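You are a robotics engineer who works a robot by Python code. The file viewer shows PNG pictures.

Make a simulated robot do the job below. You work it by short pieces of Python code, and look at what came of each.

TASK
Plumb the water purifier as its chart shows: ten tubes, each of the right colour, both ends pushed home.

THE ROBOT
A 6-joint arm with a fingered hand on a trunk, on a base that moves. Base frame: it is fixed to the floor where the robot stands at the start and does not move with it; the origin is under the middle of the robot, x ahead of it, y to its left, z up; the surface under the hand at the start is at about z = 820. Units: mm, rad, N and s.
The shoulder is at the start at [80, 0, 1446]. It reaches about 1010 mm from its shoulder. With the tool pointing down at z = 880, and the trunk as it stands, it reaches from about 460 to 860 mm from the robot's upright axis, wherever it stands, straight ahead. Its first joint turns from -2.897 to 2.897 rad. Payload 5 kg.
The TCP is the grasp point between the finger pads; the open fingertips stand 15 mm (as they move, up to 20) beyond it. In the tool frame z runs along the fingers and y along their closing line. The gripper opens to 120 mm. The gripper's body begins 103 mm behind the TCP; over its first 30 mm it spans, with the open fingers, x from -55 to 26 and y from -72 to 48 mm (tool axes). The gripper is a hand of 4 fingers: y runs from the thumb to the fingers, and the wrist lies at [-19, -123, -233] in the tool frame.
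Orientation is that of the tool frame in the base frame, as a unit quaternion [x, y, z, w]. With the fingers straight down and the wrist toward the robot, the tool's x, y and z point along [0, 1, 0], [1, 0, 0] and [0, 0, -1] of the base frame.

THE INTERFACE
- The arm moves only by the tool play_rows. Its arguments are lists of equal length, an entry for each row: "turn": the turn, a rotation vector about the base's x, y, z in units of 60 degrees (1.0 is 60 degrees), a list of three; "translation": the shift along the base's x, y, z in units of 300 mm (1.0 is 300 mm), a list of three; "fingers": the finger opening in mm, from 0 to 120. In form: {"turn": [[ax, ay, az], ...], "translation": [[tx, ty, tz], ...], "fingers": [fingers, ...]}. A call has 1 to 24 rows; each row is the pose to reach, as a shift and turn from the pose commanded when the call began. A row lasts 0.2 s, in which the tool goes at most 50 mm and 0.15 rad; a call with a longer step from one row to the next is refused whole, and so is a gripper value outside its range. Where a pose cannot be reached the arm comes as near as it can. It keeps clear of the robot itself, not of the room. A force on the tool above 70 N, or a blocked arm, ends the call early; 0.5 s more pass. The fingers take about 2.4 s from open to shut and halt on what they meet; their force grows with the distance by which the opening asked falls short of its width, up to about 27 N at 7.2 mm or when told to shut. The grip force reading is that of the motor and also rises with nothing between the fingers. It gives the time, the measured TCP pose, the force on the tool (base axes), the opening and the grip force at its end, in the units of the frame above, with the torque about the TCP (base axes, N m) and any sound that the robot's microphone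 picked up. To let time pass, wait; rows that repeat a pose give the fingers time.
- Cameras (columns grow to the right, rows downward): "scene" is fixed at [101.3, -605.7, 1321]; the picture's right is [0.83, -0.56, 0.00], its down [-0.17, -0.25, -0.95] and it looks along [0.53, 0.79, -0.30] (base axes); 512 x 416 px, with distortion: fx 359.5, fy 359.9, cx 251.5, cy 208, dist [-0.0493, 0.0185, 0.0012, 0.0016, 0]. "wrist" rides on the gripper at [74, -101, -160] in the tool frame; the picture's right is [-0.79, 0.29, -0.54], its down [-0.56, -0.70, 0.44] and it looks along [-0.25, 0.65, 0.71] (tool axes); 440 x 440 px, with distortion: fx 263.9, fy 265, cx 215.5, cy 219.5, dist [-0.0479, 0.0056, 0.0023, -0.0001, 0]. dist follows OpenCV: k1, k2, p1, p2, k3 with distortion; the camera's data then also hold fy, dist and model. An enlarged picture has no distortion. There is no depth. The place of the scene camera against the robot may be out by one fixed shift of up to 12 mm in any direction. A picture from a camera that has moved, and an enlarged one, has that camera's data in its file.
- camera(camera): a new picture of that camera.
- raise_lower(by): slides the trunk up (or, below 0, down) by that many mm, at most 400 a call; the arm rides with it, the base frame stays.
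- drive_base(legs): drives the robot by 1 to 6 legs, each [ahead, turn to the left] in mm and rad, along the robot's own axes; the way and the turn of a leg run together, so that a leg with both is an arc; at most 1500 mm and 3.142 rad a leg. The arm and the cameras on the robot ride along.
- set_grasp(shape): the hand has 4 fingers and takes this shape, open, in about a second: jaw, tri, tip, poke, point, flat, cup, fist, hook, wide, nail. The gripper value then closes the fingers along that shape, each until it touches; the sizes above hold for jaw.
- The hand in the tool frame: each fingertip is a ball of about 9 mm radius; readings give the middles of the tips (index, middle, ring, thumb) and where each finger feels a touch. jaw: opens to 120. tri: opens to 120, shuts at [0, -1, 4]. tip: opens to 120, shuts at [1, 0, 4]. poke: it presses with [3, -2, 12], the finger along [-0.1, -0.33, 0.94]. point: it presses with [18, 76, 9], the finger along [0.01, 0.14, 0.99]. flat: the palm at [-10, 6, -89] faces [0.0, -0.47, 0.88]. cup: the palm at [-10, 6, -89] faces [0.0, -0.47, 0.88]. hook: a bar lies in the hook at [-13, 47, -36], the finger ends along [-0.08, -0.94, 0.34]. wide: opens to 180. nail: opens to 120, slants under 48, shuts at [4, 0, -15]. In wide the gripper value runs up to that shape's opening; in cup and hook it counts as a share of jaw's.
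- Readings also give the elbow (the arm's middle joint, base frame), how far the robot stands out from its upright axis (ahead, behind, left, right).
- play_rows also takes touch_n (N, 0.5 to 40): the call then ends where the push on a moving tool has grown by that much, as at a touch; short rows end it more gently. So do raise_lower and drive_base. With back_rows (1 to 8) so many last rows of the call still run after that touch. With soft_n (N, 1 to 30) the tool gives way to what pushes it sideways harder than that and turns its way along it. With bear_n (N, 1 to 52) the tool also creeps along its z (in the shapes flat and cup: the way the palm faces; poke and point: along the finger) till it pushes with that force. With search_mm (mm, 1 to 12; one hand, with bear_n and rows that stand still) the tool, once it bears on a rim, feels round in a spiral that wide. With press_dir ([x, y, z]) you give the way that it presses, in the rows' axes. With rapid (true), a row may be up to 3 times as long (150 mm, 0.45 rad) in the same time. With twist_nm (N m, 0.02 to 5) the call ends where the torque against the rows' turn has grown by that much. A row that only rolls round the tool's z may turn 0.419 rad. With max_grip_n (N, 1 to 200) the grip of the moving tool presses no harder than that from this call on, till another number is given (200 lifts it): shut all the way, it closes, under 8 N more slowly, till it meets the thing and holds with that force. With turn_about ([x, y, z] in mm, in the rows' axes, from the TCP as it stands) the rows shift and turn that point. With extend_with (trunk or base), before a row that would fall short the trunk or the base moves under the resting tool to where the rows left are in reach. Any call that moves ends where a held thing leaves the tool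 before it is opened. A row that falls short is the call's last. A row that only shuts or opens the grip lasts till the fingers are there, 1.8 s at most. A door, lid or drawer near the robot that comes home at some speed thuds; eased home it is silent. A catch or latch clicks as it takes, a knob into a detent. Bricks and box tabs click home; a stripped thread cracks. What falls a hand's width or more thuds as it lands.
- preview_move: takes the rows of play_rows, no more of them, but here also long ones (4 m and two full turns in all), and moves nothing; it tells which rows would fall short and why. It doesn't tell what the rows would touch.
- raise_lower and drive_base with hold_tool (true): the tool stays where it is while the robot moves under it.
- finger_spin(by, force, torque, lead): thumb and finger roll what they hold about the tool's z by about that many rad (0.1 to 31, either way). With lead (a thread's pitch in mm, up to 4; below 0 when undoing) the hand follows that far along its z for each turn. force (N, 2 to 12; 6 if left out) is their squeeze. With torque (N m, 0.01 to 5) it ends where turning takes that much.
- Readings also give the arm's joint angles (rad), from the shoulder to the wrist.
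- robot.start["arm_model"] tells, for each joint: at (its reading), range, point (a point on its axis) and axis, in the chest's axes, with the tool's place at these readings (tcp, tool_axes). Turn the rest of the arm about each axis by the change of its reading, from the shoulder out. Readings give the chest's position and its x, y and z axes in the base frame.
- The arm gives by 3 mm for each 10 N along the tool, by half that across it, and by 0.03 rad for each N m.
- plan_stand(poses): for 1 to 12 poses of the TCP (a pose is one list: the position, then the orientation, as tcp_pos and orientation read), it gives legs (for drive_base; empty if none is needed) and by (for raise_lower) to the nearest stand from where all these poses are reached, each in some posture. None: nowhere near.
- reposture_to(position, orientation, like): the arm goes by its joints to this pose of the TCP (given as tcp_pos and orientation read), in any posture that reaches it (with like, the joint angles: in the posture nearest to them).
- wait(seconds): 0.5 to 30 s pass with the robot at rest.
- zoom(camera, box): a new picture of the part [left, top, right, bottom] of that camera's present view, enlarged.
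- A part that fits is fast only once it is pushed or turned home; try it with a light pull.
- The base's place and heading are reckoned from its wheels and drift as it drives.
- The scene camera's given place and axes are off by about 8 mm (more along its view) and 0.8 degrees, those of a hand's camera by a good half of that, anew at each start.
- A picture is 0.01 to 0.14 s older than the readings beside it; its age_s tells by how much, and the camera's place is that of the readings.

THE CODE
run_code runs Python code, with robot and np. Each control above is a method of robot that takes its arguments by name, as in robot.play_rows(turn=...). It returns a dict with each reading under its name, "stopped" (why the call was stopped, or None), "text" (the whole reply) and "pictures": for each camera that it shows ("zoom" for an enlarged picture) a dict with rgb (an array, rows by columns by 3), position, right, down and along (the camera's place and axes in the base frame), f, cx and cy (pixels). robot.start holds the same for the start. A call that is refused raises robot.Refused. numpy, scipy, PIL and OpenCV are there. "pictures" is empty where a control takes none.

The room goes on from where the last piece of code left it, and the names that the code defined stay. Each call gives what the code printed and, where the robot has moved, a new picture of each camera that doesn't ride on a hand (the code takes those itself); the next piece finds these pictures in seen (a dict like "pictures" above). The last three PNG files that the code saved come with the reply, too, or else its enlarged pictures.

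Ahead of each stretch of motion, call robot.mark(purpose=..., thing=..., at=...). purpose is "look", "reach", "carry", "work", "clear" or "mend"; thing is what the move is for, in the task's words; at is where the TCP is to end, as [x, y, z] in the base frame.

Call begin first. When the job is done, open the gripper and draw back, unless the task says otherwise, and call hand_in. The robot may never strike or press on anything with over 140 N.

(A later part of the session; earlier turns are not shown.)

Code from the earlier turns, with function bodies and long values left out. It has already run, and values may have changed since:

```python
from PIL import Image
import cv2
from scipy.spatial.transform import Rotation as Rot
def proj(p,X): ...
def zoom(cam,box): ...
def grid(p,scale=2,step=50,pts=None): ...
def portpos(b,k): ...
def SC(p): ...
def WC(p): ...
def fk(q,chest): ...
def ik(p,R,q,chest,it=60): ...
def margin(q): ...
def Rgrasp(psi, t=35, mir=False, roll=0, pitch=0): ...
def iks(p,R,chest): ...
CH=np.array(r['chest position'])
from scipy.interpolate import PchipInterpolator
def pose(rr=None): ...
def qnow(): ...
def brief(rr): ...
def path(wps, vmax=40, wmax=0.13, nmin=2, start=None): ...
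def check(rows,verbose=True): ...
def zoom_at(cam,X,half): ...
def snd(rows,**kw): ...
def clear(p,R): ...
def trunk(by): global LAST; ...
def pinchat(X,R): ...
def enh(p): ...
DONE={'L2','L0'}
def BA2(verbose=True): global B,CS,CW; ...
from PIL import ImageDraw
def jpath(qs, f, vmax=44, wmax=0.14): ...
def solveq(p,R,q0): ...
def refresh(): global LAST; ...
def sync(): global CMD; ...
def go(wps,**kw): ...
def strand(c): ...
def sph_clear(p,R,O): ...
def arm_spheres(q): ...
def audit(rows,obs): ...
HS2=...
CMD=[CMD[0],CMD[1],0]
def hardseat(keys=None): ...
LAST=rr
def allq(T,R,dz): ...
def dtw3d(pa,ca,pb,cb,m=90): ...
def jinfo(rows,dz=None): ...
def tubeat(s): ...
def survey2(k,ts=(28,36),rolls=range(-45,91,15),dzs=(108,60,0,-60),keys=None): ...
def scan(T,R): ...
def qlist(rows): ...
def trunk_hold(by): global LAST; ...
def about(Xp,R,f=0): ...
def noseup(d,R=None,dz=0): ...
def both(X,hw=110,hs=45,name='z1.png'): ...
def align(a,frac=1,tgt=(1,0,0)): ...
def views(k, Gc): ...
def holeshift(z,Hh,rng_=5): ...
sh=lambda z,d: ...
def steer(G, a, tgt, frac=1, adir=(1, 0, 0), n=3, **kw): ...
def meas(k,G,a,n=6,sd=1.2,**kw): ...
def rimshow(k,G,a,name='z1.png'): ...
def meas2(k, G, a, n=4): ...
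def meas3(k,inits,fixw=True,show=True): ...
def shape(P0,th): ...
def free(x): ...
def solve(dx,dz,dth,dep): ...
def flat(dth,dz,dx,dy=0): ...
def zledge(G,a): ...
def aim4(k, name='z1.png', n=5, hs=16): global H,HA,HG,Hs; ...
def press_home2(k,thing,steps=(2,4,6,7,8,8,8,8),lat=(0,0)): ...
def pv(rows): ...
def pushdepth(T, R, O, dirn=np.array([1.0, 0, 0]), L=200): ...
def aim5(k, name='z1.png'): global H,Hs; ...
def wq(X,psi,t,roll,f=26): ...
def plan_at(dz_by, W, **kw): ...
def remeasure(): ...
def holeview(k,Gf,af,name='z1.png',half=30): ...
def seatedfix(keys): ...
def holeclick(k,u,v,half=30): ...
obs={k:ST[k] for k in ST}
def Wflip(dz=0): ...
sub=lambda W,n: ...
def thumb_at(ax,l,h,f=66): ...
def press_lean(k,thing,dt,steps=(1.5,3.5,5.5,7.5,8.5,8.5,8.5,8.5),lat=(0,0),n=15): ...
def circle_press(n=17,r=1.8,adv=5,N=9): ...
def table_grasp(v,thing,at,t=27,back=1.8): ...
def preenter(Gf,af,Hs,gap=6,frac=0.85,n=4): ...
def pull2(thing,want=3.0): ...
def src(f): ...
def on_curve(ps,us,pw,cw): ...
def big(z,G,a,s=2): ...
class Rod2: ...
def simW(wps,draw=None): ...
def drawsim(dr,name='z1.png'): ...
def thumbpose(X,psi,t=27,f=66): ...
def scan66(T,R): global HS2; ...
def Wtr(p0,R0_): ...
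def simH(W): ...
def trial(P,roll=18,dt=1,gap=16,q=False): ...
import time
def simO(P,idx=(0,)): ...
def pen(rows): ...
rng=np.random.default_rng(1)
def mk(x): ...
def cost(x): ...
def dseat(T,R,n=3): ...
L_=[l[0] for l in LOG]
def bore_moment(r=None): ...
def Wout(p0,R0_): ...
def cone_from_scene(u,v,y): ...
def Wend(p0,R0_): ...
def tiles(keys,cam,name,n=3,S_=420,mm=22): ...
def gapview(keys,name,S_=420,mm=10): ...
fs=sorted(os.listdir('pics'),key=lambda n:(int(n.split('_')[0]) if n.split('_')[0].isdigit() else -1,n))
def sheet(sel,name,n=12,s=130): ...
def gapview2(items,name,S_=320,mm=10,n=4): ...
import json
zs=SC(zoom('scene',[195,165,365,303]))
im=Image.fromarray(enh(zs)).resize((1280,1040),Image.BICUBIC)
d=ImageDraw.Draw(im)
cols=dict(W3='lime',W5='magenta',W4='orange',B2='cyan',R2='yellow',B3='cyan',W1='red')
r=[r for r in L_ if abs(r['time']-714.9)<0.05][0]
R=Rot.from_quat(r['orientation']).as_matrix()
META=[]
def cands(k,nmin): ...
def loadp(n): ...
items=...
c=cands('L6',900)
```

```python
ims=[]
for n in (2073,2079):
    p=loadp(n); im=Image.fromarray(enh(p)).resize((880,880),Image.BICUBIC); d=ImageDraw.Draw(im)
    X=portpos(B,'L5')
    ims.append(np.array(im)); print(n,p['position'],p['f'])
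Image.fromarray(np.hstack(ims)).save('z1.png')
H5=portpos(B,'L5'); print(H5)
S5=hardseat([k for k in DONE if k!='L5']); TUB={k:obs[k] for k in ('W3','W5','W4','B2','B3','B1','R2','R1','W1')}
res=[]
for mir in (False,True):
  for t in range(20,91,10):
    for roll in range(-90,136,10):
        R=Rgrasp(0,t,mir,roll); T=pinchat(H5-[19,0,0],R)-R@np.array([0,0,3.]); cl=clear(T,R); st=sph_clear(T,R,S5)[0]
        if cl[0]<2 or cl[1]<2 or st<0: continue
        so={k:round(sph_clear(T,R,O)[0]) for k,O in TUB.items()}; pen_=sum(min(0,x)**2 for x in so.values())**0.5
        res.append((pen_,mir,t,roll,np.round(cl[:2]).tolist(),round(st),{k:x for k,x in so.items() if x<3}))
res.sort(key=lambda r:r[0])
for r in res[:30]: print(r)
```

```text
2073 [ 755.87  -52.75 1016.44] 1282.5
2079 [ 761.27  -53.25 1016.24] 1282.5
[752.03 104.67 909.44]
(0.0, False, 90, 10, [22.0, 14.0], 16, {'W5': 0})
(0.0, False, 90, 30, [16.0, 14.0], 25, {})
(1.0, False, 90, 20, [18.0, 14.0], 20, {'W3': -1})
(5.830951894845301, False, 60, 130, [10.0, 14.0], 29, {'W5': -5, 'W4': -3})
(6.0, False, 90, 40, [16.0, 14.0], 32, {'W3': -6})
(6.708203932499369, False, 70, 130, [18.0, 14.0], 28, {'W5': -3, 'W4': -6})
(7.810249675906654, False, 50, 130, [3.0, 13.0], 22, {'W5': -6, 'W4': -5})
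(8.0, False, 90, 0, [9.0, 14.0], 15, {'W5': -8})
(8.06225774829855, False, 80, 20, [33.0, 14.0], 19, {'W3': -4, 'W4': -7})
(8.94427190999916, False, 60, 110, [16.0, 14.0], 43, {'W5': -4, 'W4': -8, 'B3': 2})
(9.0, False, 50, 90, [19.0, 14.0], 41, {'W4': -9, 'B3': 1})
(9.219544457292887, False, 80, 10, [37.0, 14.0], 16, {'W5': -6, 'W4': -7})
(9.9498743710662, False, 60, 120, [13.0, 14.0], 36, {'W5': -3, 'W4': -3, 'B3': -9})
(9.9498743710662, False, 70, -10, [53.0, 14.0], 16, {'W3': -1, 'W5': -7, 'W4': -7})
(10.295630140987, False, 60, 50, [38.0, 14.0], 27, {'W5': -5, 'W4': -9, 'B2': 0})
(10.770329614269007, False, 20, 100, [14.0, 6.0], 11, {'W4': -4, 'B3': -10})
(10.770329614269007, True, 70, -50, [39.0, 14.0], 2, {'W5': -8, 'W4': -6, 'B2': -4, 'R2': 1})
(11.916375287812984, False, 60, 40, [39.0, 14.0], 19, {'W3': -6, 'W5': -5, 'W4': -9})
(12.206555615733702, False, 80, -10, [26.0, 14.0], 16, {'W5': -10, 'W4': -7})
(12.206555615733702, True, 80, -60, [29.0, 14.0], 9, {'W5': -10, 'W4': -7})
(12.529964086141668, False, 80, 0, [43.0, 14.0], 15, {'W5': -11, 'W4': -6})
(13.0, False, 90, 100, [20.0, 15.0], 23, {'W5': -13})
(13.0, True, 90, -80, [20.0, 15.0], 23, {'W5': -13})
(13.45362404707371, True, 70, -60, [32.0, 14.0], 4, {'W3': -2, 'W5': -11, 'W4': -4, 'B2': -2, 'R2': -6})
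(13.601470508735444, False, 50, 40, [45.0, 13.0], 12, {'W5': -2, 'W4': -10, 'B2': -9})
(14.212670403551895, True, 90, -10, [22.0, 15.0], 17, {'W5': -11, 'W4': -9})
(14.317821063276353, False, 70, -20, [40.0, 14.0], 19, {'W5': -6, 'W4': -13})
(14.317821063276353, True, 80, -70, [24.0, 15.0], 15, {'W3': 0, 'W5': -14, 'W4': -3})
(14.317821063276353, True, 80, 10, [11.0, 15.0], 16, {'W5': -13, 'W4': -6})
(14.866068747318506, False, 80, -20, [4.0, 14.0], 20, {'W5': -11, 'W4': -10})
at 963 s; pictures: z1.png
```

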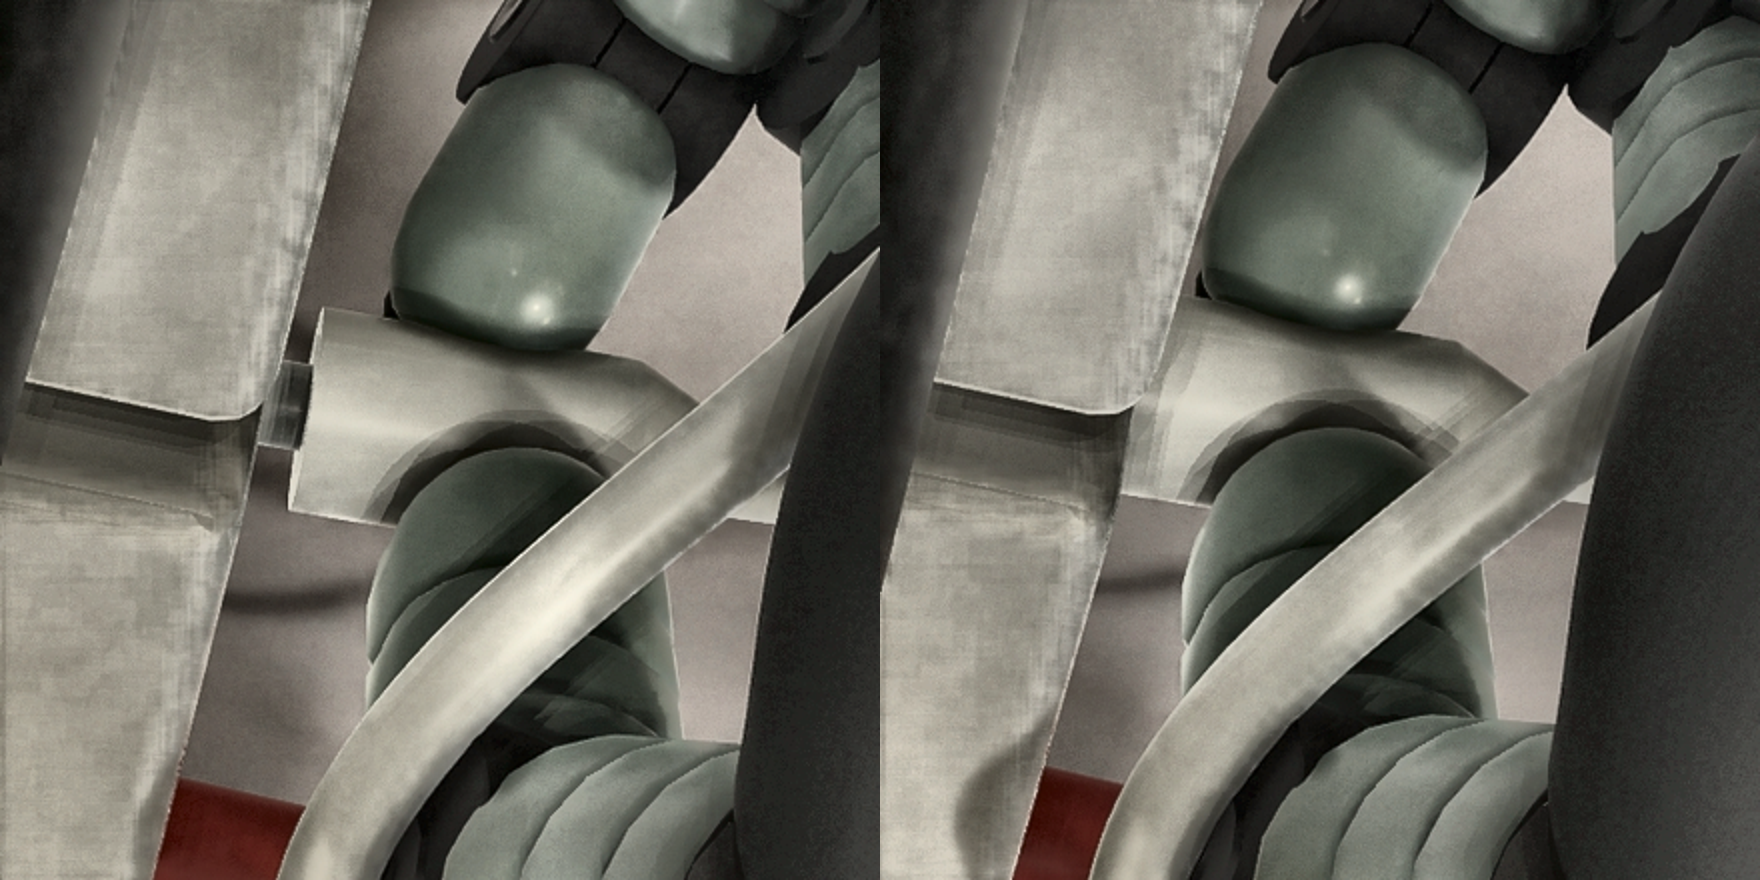

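```python
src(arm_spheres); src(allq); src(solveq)
for t in (70,80,90):
  for roll in (10,20,30,40):
    R=Rgrasp(0,t,False,roll); T=pinchat(H5-[19,0,0],R); out=[]
    for dz in (100,0,-100,-200,-300):
        ch=CH+[0,0,dz]; o=[]
        for q in iks(T,R,ch):
            if margin(q)<0.05: continue
            q2,ok=ik(T-[170,0,0],R,q,ch); o.append((q.round(1).tolist(),round(float(margin(q)),2),round(float(margin(q2)),2) if ok else None))
        out.append((dz,o))
    print(t,roll,np.round(clear(T,R)),scan(T,R)); 
    if roll==30:
        for o in out: print('     ',o)
print(qnow())
```

```text
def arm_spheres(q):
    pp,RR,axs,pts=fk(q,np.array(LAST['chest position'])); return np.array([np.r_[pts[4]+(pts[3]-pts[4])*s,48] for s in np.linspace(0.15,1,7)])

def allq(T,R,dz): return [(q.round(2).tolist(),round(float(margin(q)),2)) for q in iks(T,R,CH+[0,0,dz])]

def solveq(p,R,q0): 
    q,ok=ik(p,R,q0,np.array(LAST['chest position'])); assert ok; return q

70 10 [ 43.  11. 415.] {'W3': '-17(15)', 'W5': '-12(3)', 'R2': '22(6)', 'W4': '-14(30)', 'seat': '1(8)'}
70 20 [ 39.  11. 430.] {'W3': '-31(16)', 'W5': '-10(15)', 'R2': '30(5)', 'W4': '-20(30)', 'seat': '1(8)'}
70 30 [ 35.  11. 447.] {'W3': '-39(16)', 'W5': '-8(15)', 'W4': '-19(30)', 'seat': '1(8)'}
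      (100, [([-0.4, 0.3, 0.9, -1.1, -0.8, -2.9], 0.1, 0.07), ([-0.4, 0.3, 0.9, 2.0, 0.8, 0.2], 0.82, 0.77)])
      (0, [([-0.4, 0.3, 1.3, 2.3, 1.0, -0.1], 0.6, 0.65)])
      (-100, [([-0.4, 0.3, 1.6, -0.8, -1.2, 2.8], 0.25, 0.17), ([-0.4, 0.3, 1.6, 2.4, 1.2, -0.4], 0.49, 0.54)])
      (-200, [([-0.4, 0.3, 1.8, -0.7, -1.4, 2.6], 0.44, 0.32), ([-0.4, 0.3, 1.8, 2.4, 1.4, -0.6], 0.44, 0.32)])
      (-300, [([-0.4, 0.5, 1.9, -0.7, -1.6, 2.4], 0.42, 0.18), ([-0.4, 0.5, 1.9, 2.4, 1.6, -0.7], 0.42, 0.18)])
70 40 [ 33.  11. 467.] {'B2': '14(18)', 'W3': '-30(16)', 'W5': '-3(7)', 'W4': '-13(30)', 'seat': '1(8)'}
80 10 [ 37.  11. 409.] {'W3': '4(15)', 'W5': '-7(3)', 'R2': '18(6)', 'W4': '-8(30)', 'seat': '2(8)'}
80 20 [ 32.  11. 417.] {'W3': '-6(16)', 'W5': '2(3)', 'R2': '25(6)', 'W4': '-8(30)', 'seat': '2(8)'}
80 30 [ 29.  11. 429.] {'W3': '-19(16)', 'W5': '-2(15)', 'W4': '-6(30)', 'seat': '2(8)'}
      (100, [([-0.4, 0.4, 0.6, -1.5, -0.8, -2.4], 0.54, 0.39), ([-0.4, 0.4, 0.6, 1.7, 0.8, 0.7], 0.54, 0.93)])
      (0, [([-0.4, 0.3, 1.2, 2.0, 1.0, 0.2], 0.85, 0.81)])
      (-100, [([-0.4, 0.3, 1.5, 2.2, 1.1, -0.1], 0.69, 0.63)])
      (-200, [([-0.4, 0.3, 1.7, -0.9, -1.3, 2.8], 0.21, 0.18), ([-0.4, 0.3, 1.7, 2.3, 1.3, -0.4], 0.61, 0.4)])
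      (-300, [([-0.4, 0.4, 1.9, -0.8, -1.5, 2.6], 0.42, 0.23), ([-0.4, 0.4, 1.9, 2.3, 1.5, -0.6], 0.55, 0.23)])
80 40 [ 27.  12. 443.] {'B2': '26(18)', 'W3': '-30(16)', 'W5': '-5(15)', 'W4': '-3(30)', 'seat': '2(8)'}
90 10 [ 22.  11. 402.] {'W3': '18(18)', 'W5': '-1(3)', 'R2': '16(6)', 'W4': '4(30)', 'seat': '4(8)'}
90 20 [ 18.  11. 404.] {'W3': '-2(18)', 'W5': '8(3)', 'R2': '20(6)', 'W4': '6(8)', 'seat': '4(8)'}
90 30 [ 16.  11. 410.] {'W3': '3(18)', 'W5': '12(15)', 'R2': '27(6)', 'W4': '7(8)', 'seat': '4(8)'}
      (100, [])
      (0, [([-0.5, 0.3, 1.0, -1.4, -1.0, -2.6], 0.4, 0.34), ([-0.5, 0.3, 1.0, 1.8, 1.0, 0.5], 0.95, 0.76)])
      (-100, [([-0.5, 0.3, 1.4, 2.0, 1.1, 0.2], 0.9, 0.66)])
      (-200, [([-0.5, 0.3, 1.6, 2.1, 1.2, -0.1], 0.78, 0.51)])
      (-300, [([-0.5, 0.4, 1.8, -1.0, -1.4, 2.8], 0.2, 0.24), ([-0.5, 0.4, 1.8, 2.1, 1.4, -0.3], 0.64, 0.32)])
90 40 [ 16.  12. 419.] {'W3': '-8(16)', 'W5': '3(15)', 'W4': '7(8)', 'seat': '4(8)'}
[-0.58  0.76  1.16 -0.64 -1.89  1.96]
at 963 s; pictures: none, as the robot has not moved
```

```python
def armtab(q,ch):
    pp,RR,axs,pts=fk(q,ch); P=np.vstack([pts[2]+(pts[4]-pts[2])*s for s in np.linspace(0,1,12)]+[pts[3]]); rad=np.r_[np.linspace(85,55,12),60]
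    d=np.hypot(np.maximum(315-P[:,0],0),np.maximum(P[:,2]-820,0))-rad; return round(float(d.min())),pts[2].round()
for t in (76,80,84,88):
  for roll in (12,18,24):
    R=Rgrasp(0,t,False,roll); T=pinchat(H5-[19,0,0],R); o=[]
    for dz in (0,-60,-120,-180,-240,-300):
        ch=CH+[0,0,dz]
        for q in iks(T,R,ch):
            q2,ok=ik(T-[170,0,0],R,q,ch); m=min(margin(q),margin(q2) if ok else -1)
            if m>0.12: o.append((dz,'std' if q[4]<0 else 'flip',round(float(m),2),min(armtab(q,ch)[0],armtab(q2,ch)[0])))
    print(t,roll,scan(T,R),o)
print(armtab(qnow(),np.array(LAST['chest position'])),LAST['elbow'])
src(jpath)
```

```text
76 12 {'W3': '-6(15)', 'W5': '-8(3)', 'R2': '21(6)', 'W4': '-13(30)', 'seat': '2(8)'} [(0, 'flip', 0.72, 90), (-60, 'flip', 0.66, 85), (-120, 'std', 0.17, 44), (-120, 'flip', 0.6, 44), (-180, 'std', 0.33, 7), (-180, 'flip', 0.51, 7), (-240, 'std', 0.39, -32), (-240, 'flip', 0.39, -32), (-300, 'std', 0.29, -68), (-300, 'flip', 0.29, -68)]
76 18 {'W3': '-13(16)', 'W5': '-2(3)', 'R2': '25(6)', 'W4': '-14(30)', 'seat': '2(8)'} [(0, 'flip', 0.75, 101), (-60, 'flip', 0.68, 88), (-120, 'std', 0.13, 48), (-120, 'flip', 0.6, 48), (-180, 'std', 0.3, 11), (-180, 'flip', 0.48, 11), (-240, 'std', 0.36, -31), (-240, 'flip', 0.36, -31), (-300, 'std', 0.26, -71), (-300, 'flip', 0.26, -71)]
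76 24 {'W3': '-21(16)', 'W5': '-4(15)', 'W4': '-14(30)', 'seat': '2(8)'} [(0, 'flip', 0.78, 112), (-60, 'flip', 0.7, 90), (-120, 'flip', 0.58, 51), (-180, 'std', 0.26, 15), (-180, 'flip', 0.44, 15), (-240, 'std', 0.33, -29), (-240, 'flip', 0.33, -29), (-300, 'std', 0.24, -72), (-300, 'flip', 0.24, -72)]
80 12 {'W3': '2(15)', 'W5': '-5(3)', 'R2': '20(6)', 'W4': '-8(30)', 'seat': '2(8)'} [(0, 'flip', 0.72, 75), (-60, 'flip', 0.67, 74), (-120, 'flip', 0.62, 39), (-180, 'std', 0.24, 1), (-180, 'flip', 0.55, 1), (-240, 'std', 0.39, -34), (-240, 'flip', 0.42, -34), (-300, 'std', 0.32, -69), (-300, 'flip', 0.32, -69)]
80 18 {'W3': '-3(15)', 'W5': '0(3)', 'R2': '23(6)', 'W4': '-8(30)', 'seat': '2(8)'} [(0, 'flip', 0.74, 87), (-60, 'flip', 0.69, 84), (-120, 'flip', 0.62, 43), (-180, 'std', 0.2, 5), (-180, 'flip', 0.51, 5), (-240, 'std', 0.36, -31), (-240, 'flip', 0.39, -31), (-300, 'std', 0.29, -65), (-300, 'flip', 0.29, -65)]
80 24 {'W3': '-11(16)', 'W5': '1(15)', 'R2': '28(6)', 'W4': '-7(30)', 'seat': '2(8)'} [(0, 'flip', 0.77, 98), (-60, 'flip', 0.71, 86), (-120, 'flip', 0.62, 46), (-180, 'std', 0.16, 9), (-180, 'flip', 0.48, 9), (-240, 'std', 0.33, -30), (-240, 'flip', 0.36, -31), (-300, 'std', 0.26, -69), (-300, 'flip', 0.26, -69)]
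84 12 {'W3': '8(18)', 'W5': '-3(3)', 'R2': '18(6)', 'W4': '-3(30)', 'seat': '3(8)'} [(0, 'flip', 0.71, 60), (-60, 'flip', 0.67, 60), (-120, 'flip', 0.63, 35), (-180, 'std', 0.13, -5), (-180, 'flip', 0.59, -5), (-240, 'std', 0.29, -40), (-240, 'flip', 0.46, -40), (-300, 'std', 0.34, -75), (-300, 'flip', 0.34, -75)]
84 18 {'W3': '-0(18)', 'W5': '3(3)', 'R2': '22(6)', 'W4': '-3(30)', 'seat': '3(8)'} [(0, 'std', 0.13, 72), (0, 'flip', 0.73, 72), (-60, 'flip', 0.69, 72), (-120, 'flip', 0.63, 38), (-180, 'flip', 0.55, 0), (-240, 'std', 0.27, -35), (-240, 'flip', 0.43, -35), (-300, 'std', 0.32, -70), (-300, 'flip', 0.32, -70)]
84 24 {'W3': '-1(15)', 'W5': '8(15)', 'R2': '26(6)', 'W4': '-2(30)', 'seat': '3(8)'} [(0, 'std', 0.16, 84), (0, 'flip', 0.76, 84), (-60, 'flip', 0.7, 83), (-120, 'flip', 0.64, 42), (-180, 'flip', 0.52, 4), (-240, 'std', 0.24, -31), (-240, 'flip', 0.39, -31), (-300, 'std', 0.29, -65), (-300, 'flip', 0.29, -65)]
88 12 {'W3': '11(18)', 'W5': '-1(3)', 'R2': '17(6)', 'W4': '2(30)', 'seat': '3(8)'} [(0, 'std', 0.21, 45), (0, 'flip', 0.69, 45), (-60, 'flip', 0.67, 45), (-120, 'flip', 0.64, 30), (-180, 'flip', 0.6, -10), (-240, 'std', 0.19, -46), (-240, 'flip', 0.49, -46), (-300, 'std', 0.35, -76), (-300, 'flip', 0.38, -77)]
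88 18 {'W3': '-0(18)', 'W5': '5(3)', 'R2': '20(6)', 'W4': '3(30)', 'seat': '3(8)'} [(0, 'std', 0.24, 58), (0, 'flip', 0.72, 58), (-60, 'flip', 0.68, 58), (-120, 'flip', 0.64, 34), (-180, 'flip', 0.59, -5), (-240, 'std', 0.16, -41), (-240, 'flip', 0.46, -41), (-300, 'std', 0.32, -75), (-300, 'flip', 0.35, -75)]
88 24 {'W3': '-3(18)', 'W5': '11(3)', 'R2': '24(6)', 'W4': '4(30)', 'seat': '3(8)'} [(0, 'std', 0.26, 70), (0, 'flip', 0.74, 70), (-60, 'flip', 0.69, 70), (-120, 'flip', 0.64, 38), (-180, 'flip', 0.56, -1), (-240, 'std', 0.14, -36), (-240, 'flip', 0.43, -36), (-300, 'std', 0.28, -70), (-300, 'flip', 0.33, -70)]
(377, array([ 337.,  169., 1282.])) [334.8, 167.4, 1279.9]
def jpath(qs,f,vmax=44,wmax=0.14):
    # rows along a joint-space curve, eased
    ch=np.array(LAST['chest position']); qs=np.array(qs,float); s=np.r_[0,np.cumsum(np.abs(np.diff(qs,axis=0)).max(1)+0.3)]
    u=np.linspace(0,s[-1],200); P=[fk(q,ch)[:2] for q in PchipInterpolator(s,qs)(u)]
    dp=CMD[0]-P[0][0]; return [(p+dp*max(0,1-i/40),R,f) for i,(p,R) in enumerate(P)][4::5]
at 963 s; pictures: none, as the robot has not moved
```

```python
R5=Rgrasp(0,87,False,20); T5=pinchat(H5-[17,0,0],R5); print(scan(T5,R5),clear(T5,R5))
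for dx in range(0,260,30): print(dx,scan(T5-[dx,0,0],R5),end=' | ')
chN=np.array(LAST['chest position']); DZ5=-106; q0=qnow()
TB=T5+[-215,0,-DZ5+10]   # before the trunk sinks
sol=[q for q in iks(TB,R5,chN) if margin(q)>0.1]; print('\n',[q.round(2) for q in sol],scan(TB,R5))
ALL=np.vstack([obs[k] for k in obs])[::2]
def hand_cost(q,w=1):
    p,R=fk(q,chN)[:2]; C=p+HS2[:,:3]@R.T; r=HS2[:,3]
    d=(np.linalg.norm(C[:,None]-ALL[None,:,:3],axis=2)-ALL[None,:,3]-r[:,None]).min()
    xb=(np.where(C[:,2]-r>1215,np.where(C[:,2]+r>1470,650,780),748)-C[:,0]-r).min()
    v=[max(0,20-d),max(0,10-xb),max(0,(C[:,1]+r).max()-600),max(0,880-(C[:,2]-r).min()),max(0,290-(np.hypot(C[:,0],C[:,1])-r).min()),max(0,0.12-margin(q))*300]
    return np.sum(np.square(v)),p,R,v
def jcost(x,qB,n=30):
    qs=np.vstack([q0,x.reshape(-1,6),qB]); s=np.r_[0,np.cumsum(np.abs(np.diff(qs,axis=0)).max(1)+0.3)]; Q=PchipInterpolator(s,qs)(np.linspace(0,s[-1],n))
    H_=[hand_cost(q) for q in Q]; P=np.array([h[1] for h in H_]); Rs=Rot.from_matrix([h[2] for h in H_])
    dp=np.linalg.norm(np.diff(P,axis=0),axis=1); dr=(Rs[1:]*Rs[:-1].inv()).magnitude()
    return sum(h[0] for h in H_[1:])*0.02+np.maximum(dp/44,dr/0.135).sum()+dp.sum()/150, dp.sum(),dr.sum(),sum(h[0] for h in H_[1:])
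BEST=[]
for qB in sol:
    x=np.array([q0+(qB-q0)*u for u in (0.2,0.5,0.8)]); x[0]=[-0.7,0.2,2.0,-0.6,-1.5,1.6]; x[1,1:3]=[-0.1,2.1]; x[2,1:3]=[-0.1,2.0]; x=x.ravel(); c0=jcost(x,qB)[0]; t0_=time.time()
    while time.time()-t0_<22:
        xn=x+rng.normal(size=18)*rng.choice([0.05,0.15,0.3])*(rng.random(18)<0.3); c=jcost(xn,qB)[0]
        if c<c0: x,c0=xn,c
    print(qB.round(2),np.round(jcost(x,qB),1)); print(x.reshape(3,6).round(2)); BEST.append((x,qB))
```

```text
{'W3': '-3(18)', 'W5': '6(3)', 'R2': '21(6)', 'W4': '1(30)', 'seat': '2(8)'} (np.float64(22.46537126657961), np.float64(8.823671167825065), np.float64(407.9201479616735))
0 {'W3': '-3(18)', 'W5': '6(3)', 'R2': '21(6)', 'W4': '1(30)', 'seat': '2(8)'} | 30 {'W3': '15(18)', 'W5': '14(2)', 'R2': '27(5)', 'W4': '5(0)', 'seat': '14(0)'} | 60 {'W3': '20(7)', 'W5': '21(7)', 'W4': '6(0)'} | 90 {'W3': '27(7)', 'W4': '16(0)'} | 120 {} | 150 {} | 180 {} | 210 {} | 240 {} | 
 [array([-0.79, -0.13,  1.56, -1.35, -1.37, -2.79]), array([-0.79, -0.13,  1.56,  1.8 ,  1.37,  0.35])] {}
[-0.79 -0.13  1.56 -1.35 -1.37 -2.79] [ 43.2 393.    5.5   1. ]
[[-0.6   0.13  1.96 -0.87 -1.74  1.11]
 [-0.66 -0.07  2.02 -0.8  -1.51 -0.69]
 [-0.83 -0.18  1.75 -1.18 -1.52 -2.51]]
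[-0.79 -0.13  1.56  1.8   1.37  0.35] [ 23.8 463.5   2.8   0.9]
[[-0.58  0.2   1.97 -0.49 -1.36  1.94]
 [-0.25 -0.06  1.81  0.49 -0.27  1.15]
 [-0.6  -0.22  1.71  1.46  0.57  0.31]]
at 963 s; pictures: none, as the robot has not moved
```

```python
x,qB=BEST[1]; sync()
qs=np.vstack([qnow(),x.reshape(3,6),qB])
Wj=jpath(qs,40); Wj[-1]=(TB,R5,40); rows=path(Wj,vmax=44,wmax=0.135); print(check(rows),jinfo(rows)); audit(rows,obs)
r_=robot.preview_move(turn=[(Rot.from_matrix(R@CMD[1].T).as_rotvec()/np.radians(60)).tolist() for p,R,f in rows[:24]],translation=[((p-CMD[0])/300).tolist() for p,R,f in rows[:24]],fingers=[float(f) for p,R,f in rows[:24]]); print(r_['text'][:600])
qlist(rows)
```

```text
rows 24 ik True joint margin 0.14 max dq 0.34 q [-0.79 -0.13  1.56  1.8   1.37  0.35] clear table/board/wall [138.  29. 223.]
True (np.float64(0.3375621235913496), np.float64(0.08070020559941968))
audit (mm,row,part) {'B2': (48, 18, 3), 'W3': (26, 18, 23), 'W5': (28, 11, 21), 'R1': (235, 9, 11), 'R2': (44, 0, 5), 'W2': (105, 0, 5), 'W4': (22, 20, 3), 'seat': (25, 0, 0), 'B3': (131, 23, 3), 'B1': (218, 23, 3), 'W1': (27, 0, 0)} forearm low 1013
would fall short: row 15, 16, 17, 18, 19, 20, 21, 22, 23, 24 (row 15: the arm can't take that pose from this posture; short by 10.0 mm and 0.035 rad; another posture of the arm reaches the last pose; with extend_with the robot looks for a place from which the rows are in reach)
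fingertips at the last pose, as now bent (base frame): [[522.0, 79.0, 1018.0], [479.0, 110.0, 1015.0], [469.0, 122.0, 997.0], [520.0, 126.0, 1033.0]]
[ 710.  262. 1130.] [-0.58  0.74  1.19 -0.64 -1.87  1.97] 0.14
[ 708.  261. 1130.] [-0.58  0.67  1.3  -0.63 -1.84  1.97] 0.17
[ 701.  258. 1136.] [-0.58  0.57  1.47 -0.62 -1.78  1.96] 0.23
[ 691.  256. 1146.] [-0.58  0.48  1.63 -0.61 -1.71  1.96] 0.3
[ 678.  256. 1160.] [-0.58  0.39  1.77 -0.58 -1.63  1.96] 0.38
[ 664.  258. 1172.] [-0.58  0.3   1.89 -0.55 -1.53  1.95] 0.48
[ 649.  266. 1175.] [-0.58  0.21  1.97 -0.5  -1.4   1.95] 0.6
[ 642.  280. 1158.] [-0.56  0.14  1.96 -0.42 -1.23  1.91] 0.6
[ 643.  285. 1145.] [-0.51  0.1   1.94 -0.29 -1.06  1.81] 0.62
[ 646.  281. 1141.] [-0.44  0.06  1.91 -0.13 -0.88  1.68] 0.65
[ 651.  269. 1145.] [-0.36  0.02  1.88  0.05 -0.69  1.53] 0.69
[ 655.  251. 1155.] [-0.3  -0.01  1.85  0.23 -0.52  1.37] 0.72
[ 655.  231. 1168.] [-0.26 -0.04  1.82  0.4  -0.35  1.22] 0.74
[ 645.  219. 1178.] [-0.26 -0.08  1.8   0.59 -0.17  1.05] 0.77
[ 615.  224. 1173.] [-0.35 -0.14  1.77  0.93  0.08  0.72] 0.8
[ 587.  227. 1143.] [-0.49 -0.19  1.74  1.23  0.32  0.44] 0.82
[ 575.  218. 1115.] [-0.58 -0.21  1.72  1.41  0.5   0.32] 0.85
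[ 572.  199. 1096.] [-0.63 -0.22  1.7   1.51  0.65  0.31] 0.87
[ 569.  180. 1077.] [-0.66 -0.21  1.68  1.59  0.79  0.31] 0.89
[ 563.  160. 1058.] [-0.7  -0.2   1.65  1.66  0.93  0.31] 0.91
[ 555.  141. 1040.] [-0.73 -0.18  1.62  1.72  1.07  0.32] 0.94
[ 546.  122. 1027.] [-0.76 -0.16  1.59  1.77  1.22  0.33] 0.79
[ 539.  111. 1022.] [-0.78 -0.14  1.57  1.79  1.32  0.34] 0.69
[ 535.  106. 1021.] [-0.79 -0.13  1.56  1.8   1.37  0.35] 0.64
at 963 s; pictures: scene
```

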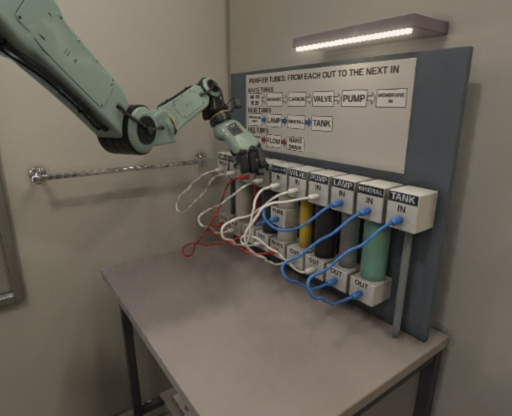

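```python
def clr(q):
    p,R=fk(q,chN)[:2]; C=p+HS2[:,:3]@R.T; r=HS2[:,3]
    d=(np.linalg.norm(C[:,None]-ALL[None,:,:3],axis=2)-ALL[None,:,3]-r[:,None]).min()
    xb=(np.where(C[:,2]-r>1215,np.where(C[:,2]+r>1470,650,780),748)-C[:,0]-r).min()
    return d,xb,(np.hypot(C[:,0],C[:,1])-r).min(),p,R
def lin(qA,qB,n=14):
    o=[clr(qA+(qB-qA)*u) for u in np.linspace(0,1,n)]; P=np.array([x[3] for x in o]); a=(P[-1]-P[0])/np.linalg.norm(P[-1]-P[0]); dev=np.linalg.norm(np.cross(P-P[0],a),axis=1).max()
    return min(x[0] for x in o),min(x[1] for x in o),min(x[2] for x in o),dev,np.linalg.norm(np.diff(P,axis=0),axis=1).sum(),P
out=[]
for XA in ((600,270,1190),(570,270,1190),(540,270,1180),(560,290,1210),(520,250,1160),(520,290,1170)):
  for psi,t,roll in ((20,50,0),(30,50,0),(20,65,10),(35,65,10),(10,65,0)):
    TA,RA,_=wq(XA,psi,t,roll); qA,ok=ik(TA,RA,[-0.7,0,2,-0.6,-1.3,1.8],chN)
    if not ok or margin(qA)<0.12 or qA[4]>-0.3: continue
    for dB in ((0,0,0),(-25,0,0),(-25,10,40),(-35,20,70)):
        qB2,ok=ik(TB+dB,R5,qB,chN); l=lin(qA,qB2)
        if l[0]>45 and l[1]>30 and l[2]>300: out.append((l[4]+np.linalg.norm(TA-pose()[0])+np.linalg.norm(dB),XA,psi,t,roll,dB,np.round(l[:5]).tolist(),qA.round(2)))
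out.sort(key=lambda o:o[0])
for o in out[:12]: print(round(o[0]),*o[1:])
```

```text
917 (600, 270, 1190) 35 65 10 (-25, 10, 40) [61.0, 122.0, 304.0, 203.0, 754.0] [-0.69  0.06  2.03 -0.69 -1.19  2.11]
955 (570, 270, 1190) 35 65 10 (-25, 10, 40) [61.0, 152.0, 304.0, 181.0, 765.0] [-0.75  0.    2.09 -0.73 -1.23  2.14]
974 (600, 270, 1190) 35 65 10 (-35, 20, 70) [84.0, 122.0, 303.0, 237.0, 779.0] [-0.69  0.06  2.03 -0.69 -1.19  2.11]
992 (540, 270, 1180) 35 65 10 (-25, 10, 40) [61.0, 182.0, 304.0, 155.0, 777.0] [-0.81 -0.06  2.13 -0.78 -1.24  2.2 ]
998 (520, 250, 1160) 35 65 10 (-25, 10, 40) [61.0, 202.0, 304.0, 130.0, 767.0] [-0.81 -0.14  2.15 -0.8  -1.2   2.25]
1000 (560, 290, 1210) 35 65 10 (-25, 10, 40) [61.0, 162.0, 304.0, 174.0, 790.0] [-0.81  0.04  2.11 -0.76 -1.3   2.14]
1005 (600, 270, 1190) 30 50 0 (-25, 10, 40) [61.0, 119.0, 304.0, 230.0, 843.0] [-0.76  0.18  1.97 -0.82 -1.47  1.89]
1011 (570, 270, 1190) 35 65 10 (-35, 20, 70) [84.0, 152.0, 303.0, 215.0, 789.0] [-0.75  0.    2.09 -0.73 -1.23  2.14]
1015 (600, 270, 1190) 20 65 10 (-25, 10, 40) [61.0, 130.0, 304.0, 240.0, 854.0] [-0.81  0.15  1.91 -0.94 -1.41  2.36]
1035 (520, 290, 1170) 35 65 10 (-25, 10, 40) [61.0, 202.0, 304.0, 135.0, 800.0] [-0.89 -0.06  2.1  -0.84 -1.28  2.28]
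1043 (570, 270, 1190) 30 50 0 (-25, 10, 40) [61.0, 147.0, 304.0, 205.0, 853.0] [-0.81  0.13  2.04 -0.85 -1.52  1.91]
1048 (540, 270, 1180) 35 65 10 (-35, 20, 70) [84.0, 182.0, 303.0, 188.0, 800.0] [-0.81 -0.06  2.13 -0.78 -1.24  2.2 ]
at 963 s; pictures: none, as the robot has not moved
```

```python
TA,RA,_=wq((540,270,1180),35,65,10); TB2=TB+[-25,10,40]; qB2=ik(TB2,R5,qB,chN)[0]
WA=[wq((680,262,1160),10,28,6,34),wq((610,266,1178),22,48,8,38),(TA,RA,40)]
rows=path(WA); assert check(rows); audit(rows,obs); s_=pv(rows); print(s_); assert 'every row' in s_
robot.mark(purpose='reach',thing='white plug in VALVE OUT, 1 mm short of flush',at=(T5-[15,0,0]).tolist())
go(WA,quiet=True); print(qnow()); l=lin(qnow(),qB2); print(np.round(l[:5]),l[5].round())
like=[float(v) for v in np.r_[qB2[:2],0,qB2[2:]]]
LAST=robot.reposture_to(position=TB2.tolist(),orientation=Rot.from_matrix(R5).as_quat().tolist(),like=like); brief(LAST); sync(); print(qnow(),LAST['chest position'][2]-CH[2],pose()[0]-TB2)
wr=WC(robot.camera(camera='wrist')['pictures']['wrist']); wrF=wr; Image.fromarray(enh(wr)).resize((880,880),Image.BICUBIC).save('z1.png')
```

```text
rows 10 ik True joint margin 0.13 max dq 0.16 q [-0.81 -0.06  2.13 -0.78 -1.24  2.2 ] clear table/board/wall [317.  34. 220.]
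audit (mm,row,part) {'B2': (136, 0, 0), 'W3': (100, 0, 3), 'W5': (51, 0, 2), 'R1': (242, 0, 5), 'R2': (47, 0, 5), 'W2': (106, 0, 5), 'W4': (159, 3, 3), 'seat': (30, 0, 0), 'B3': (298, 9, 12), 'B1': (390, 9, 12), 'W1': (31, 0, 0)} forearm low 1112
every row is in reach
settled by [ 3.18  0.33 -0.02]
pose off by [ 1.3  -3.05  0.74] -> resync
[-0.81 -0.07  2.14 -0.78 -1.24  2.2 ]
[ 61. 185. 304. 154. 775.] [[ 547.  274. 1172.]
 [ 529.  345. 1165.]
 [ 501.  402. 1173.]
 [ 472.  443. 1194.]
 [ 448.  464. 1223.]
 [ 435.  466. 1256.]
 [ 436.  450. 1286.]
 [ 449.  420. 1305.]
 [ 471.  377. 1309.]
 [ 498.  327. 1293.]
 [ 522.  272. 1257.]
 [ 536.  216. 1203.]
 [ 533.  164. 1135.]
 [ 510.  116. 1061.]]
t 972.2 {'stopped': None, 'tcp_pos': [509.1, 116.9, 1061.9], 'wrist_force': [0.3, -0.1, 0.9], 'ft_torque': [-0.01, 0.01, 0.0], 'finger_gap': 38.6, 'grasp_force': 0.1} tips [2.2, 28.4, -13.8] [3.0, -30.1, -16.3]
[-0.87 -0.18  1.72  1.82  1.48  0.26] 105.60000000000014 [0.7  1.47 0.73]
at 972 s; pictures: scene, z1.png
```

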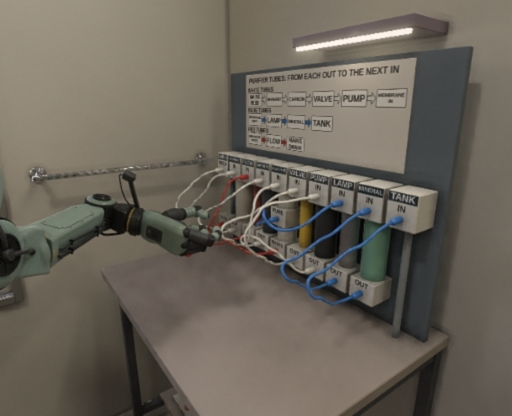

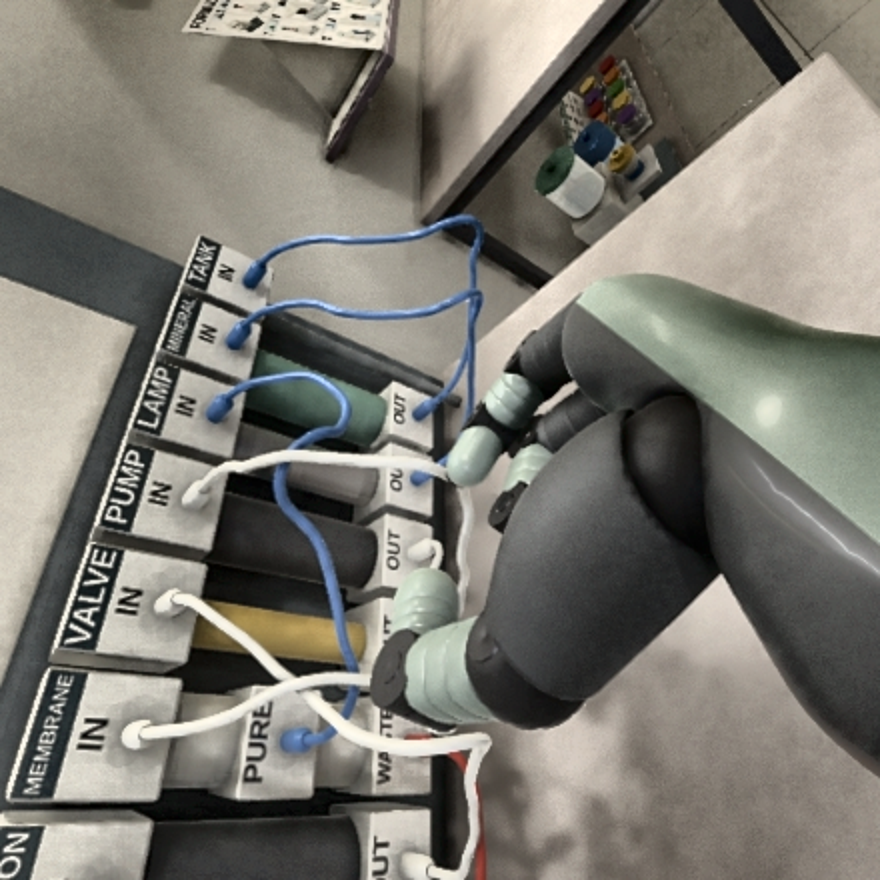

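```python
print([scan(pose()[0]+[0,0,z],pose()[1]) for z in range(0,-121,-30)])
trunk(-116); print(LAST['chest position'][2]-CH[2],qnow())
wrG=WC(robot.camera(camera='wrist')['pictures']['wrist']); im=Image.fromarray(enh(wrG)).resize((1100,1100),Image.BICUBIC); d=ImageDraw.Draw(im)
for k,c in cols.items():
    P=obs[k][:,:3]; P=P[(P-wrG['position'])@np.array(wrG['along'])>60]
    for u,v_ in proj(wrG,P)*2.5+0.75: d.ellipse([u-1.5,v_-1.5,u+1.5,v_+1.5],fill=c)
im.save('z1.png')
zsG=SC(zoom('scene',[195,185,330,295])); grid(dict(rgb=enh(zsG)),2,50).save('z2.png')
```

```text
[{}, {}, {}, {}, {}]
t 974.1 {'stopped': None, 'tcp_pos': [510.3, 116.1, 945.8], 'wrist_force': [0.3, -0.3, 0.5], 'ft_torque': [-0.03, -0.01, -0.01], 'finger_gap': 38.6, 'grasp_force': 0.0} tips [2.2, 28.4, -13.8] [3.0, -30.1, -16.3]
-8.0 [-0.87 -0.17  1.72  1.82  1.48  0.26]
at 974 s; pictures: scene, z1.png, z2.png
```

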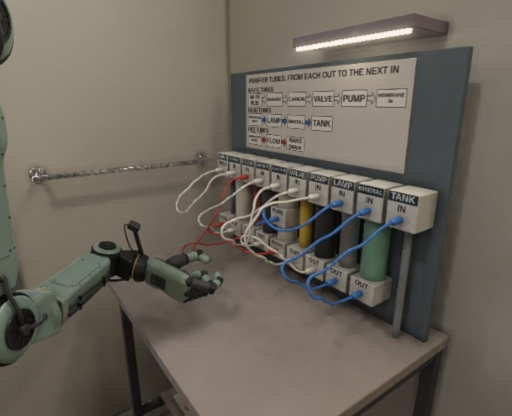

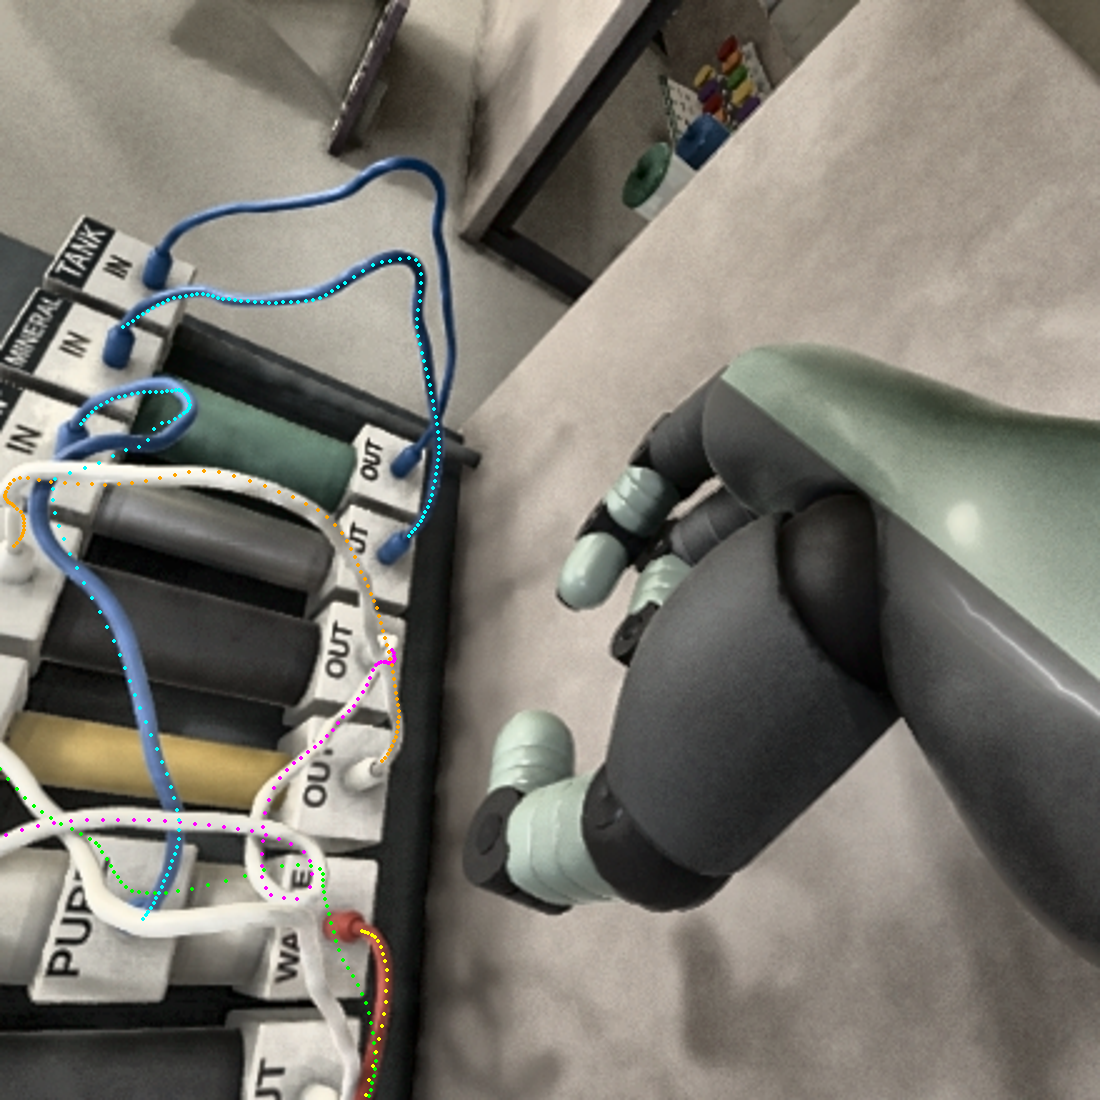

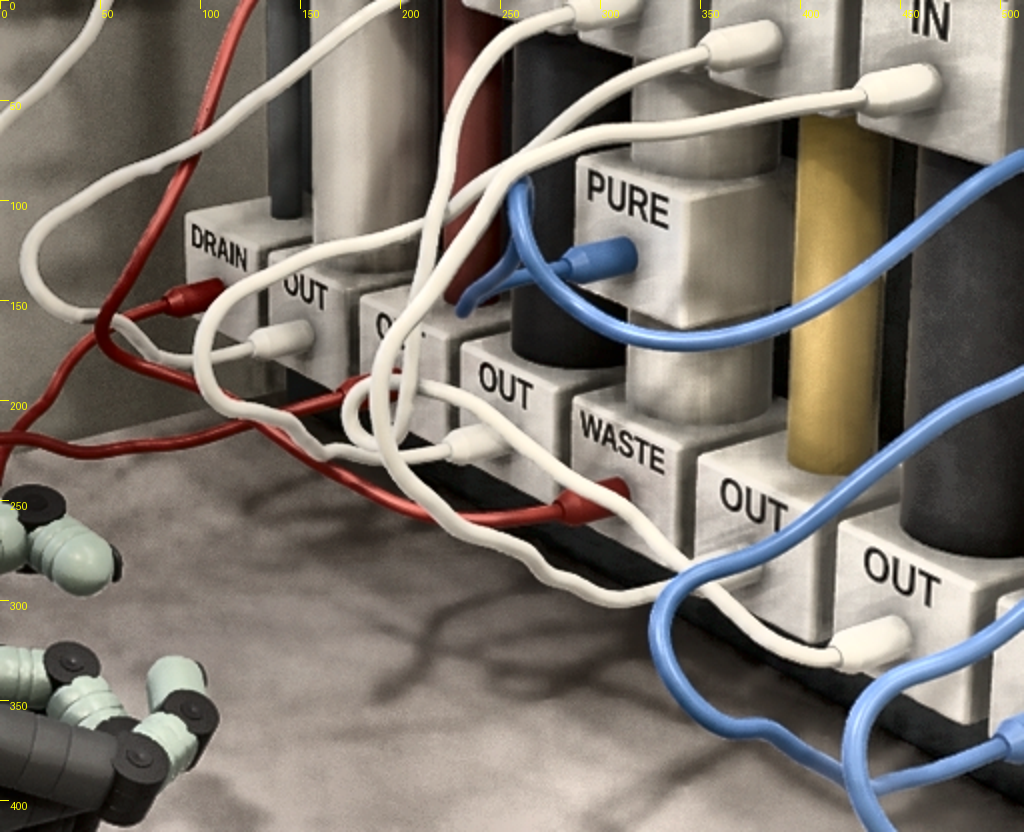

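```python
cs=np.array([(620,85),(540,145),(450,210),(380,240),(300,260),(230,295),(203,360),(215,400),(270,418),(325,455)])/2
cw=np.array([(0,740),(45,810),(80,850),(100,900),(140,922),(200,922),(280,915),(315,925),(318,985),(345,1040),(355,1090)])/2.5
o=on_curve(zsG,cs,wrG,cw); print(o)
X3=dtw3d(zsG,cs,wrG,cw); print(X3[::10].round())
obs['W3']=strand(np.vstack([[721,105,1109],X3[::6],[690,255,908],[721,259,909]]))
TC=np.array([3.8,-1.5,-11.]); CP=H5-[27.5,0,0]
for t,roll in ((87,20),(87,14),(84,16),(87,26)):
    R=Rgrasp(0,t,False,roll); T=CP-R@TC; print(t,roll,[scan(T-[dx,0,0],R) for dx in (0,25,50,80)],np.round(clear(T,R)))
```

```text
[[ 701.4  122.8 1089.5    7.     0. ]
 [ 669.9  129.4 1078.1    0.1    2. ]
 [ 650.5  156.2 1051.4    0.2   22. ]
 [ 631.6  172.6 1039.3    0.1   34. ]
 [ 603.   180.7 1034.8    0.    41. ]
 [ 576.1  184.1 1026.2    0.2   50. ]
 [ 563.8  182.4 1005.2    0.3   69. ]
 [ 567.9  181.9  989.1    0.1   80. ]
 [ 590.9  182.8  977.     0.    83. ]
 [ 648.6  237.3  931.9    0.4  119. ]]
length 318, miss max 13.9
[[ 699.  123. 1089.]
 [ 676.  127. 1082.]
 [ 664.  143. 1065.]
 [ 648.  159. 1049.]
 [ 628.  175. 1038.]
 [ 600.  181. 1034.]
 [ 575.  184. 1024.]
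 [ 565.  183. 1009.]
 [ 567.  182.  992.]
 [ 589.  183.  978.]
 [ 602.  198.  969.]
 [ 620.  211.  955.]
 [ 638.  226.  940.]]
87 20 [{'W3': '-4(18)', 'W5': '13(3)', 'R2': '25(6)', 'W4': '7(8)', 'seat': '7(1)'}, {'W3': '17(18)', 'W5': '16(2)', 'R2': '29(5)', 'W4': '5(0)', 'seat': '22(0)'}, {'W5': '24(7)', 'W4': '8(0)'}, {'W4': '19(0)'}] [ 22.  24. 409.]
87 14 [{'W3': '-2(18)', 'W5': '8(3)', 'R2': '22(6)', 'W4': '6(8)', 'seat': '7(1)'}, {'W3': '15(18)', 'W5': '12(2)', 'R2': '27(5)', 'W4': '4(0)', 'seat': '22(0)'}, {'W5': '23(2)', 'W4': '6(0)'}, {'W4': '17(0)'}] [ 24.  24. 407.]
84 16 [{'W3': '-4(18)', 'W5': '8(3)', 'R2': '24(6)', 'W4': '5(30)', 'seat': '7(1)'}, {'W3': '14(18)', 'W5': '13(2)', 'R2': '28(5)', 'W4': '5(0)', 'seat': '22(0)'}, {'W3': '30(7)', 'W5': '23(7)', 'W4': '7(0)'}, {'W4': '18(0)'}] [ 28.  24. 411.]
87 26 [{'W3': '6(18)', 'W5': '17(2)', 'R2': '29(6)', 'W4': '7(8)', 'seat': '7(1)'}, {'W3': '22(15)', 'W5': '12(7)', 'W4': '6(0)', 'seat': '22(0)'}, {'W3': '28(7)', 'W5': '21(7)', 'W4': '9(0)'}, {'W4': '21(0)'}] [ 20.  24. 413.]
at 974 s; pictures: none, as the robot has not moved
```

```python
R5=Rgrasp(0,87,False,26); T5=CP-R5@TC
W=[(T5+[-150,0,2],R5,40),(T5+[-70,-4,-2],R5,40),(T5+[-25,-2,-1],R5,40)]
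rows=path(W,vmax=26); assert check(rows); audit(rows,obs); s_=pv(rows+[(T5+[d,0,0],R5,40) for d in (0,10)]); print(s_); assert 'every row' in s_
print('arm-table',min(armtab(ik(p,R,qnow(),np.array(LAST['chest position']))[0],np.array(LAST['chest position']))[0] for p,R,f in rows))
rr=snd(rows); refresh(); print(pose()[0]-CMD[0])
zw=WC(zoom_at('wrist',H5-[18,0,0],37)); G5=H5-[15.5+1.0,0,0]; big(zw,G5,np.array([1.,0,0])).save('z1.png')
Image.fromarray(enh(robot.camera(camera='wrist')['pictures']['wrist'])).resize((880,880),Image.BICUBIC).save('z2.png')
```

```text
rows 11 ik True joint margin 0.56 max dq 0.07 q [-0.5   0.21  1.19  1.83  1.05  0.37] clear table/board/wall [ 18.  49. 398.]
audit (mm,row,part) {'B2': (61, 10, 7), 'W3': (23, 10, 18), 'W5': (14, 10, 7), 'R1': (154, 10, 17), 'R2': (34, 10, 5), 'W2': (190, 10, 17), 'W4': (8, 10, 0), 'seat': (21, 10, 1), 'B3': (91, 10, 3), 'B1': (163, 10, 3), 'W1': (64, 10, 17)} forearm low 907
every row is in reach
arm-table 75
t 976.8 {'stopped': None, 'tcp_pos': [708.4, 102.2, 904.3], 'wrist_force': [0.0, 0.0, 0.1], 'ft_torque': [0.03, -0.01, 0.03], 'finger_gap': 38.6, 'grasp_force': 0.2} tips [2.2, 28.4, -13.8] [3.0, -30.1, -16.3]
   joints allow a turn about the tool's z of: [1.047, -1.222]
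[ 0.04 -0.26 -0.03]
at 977 s; pictures: scene, z1.png, z2.png
```

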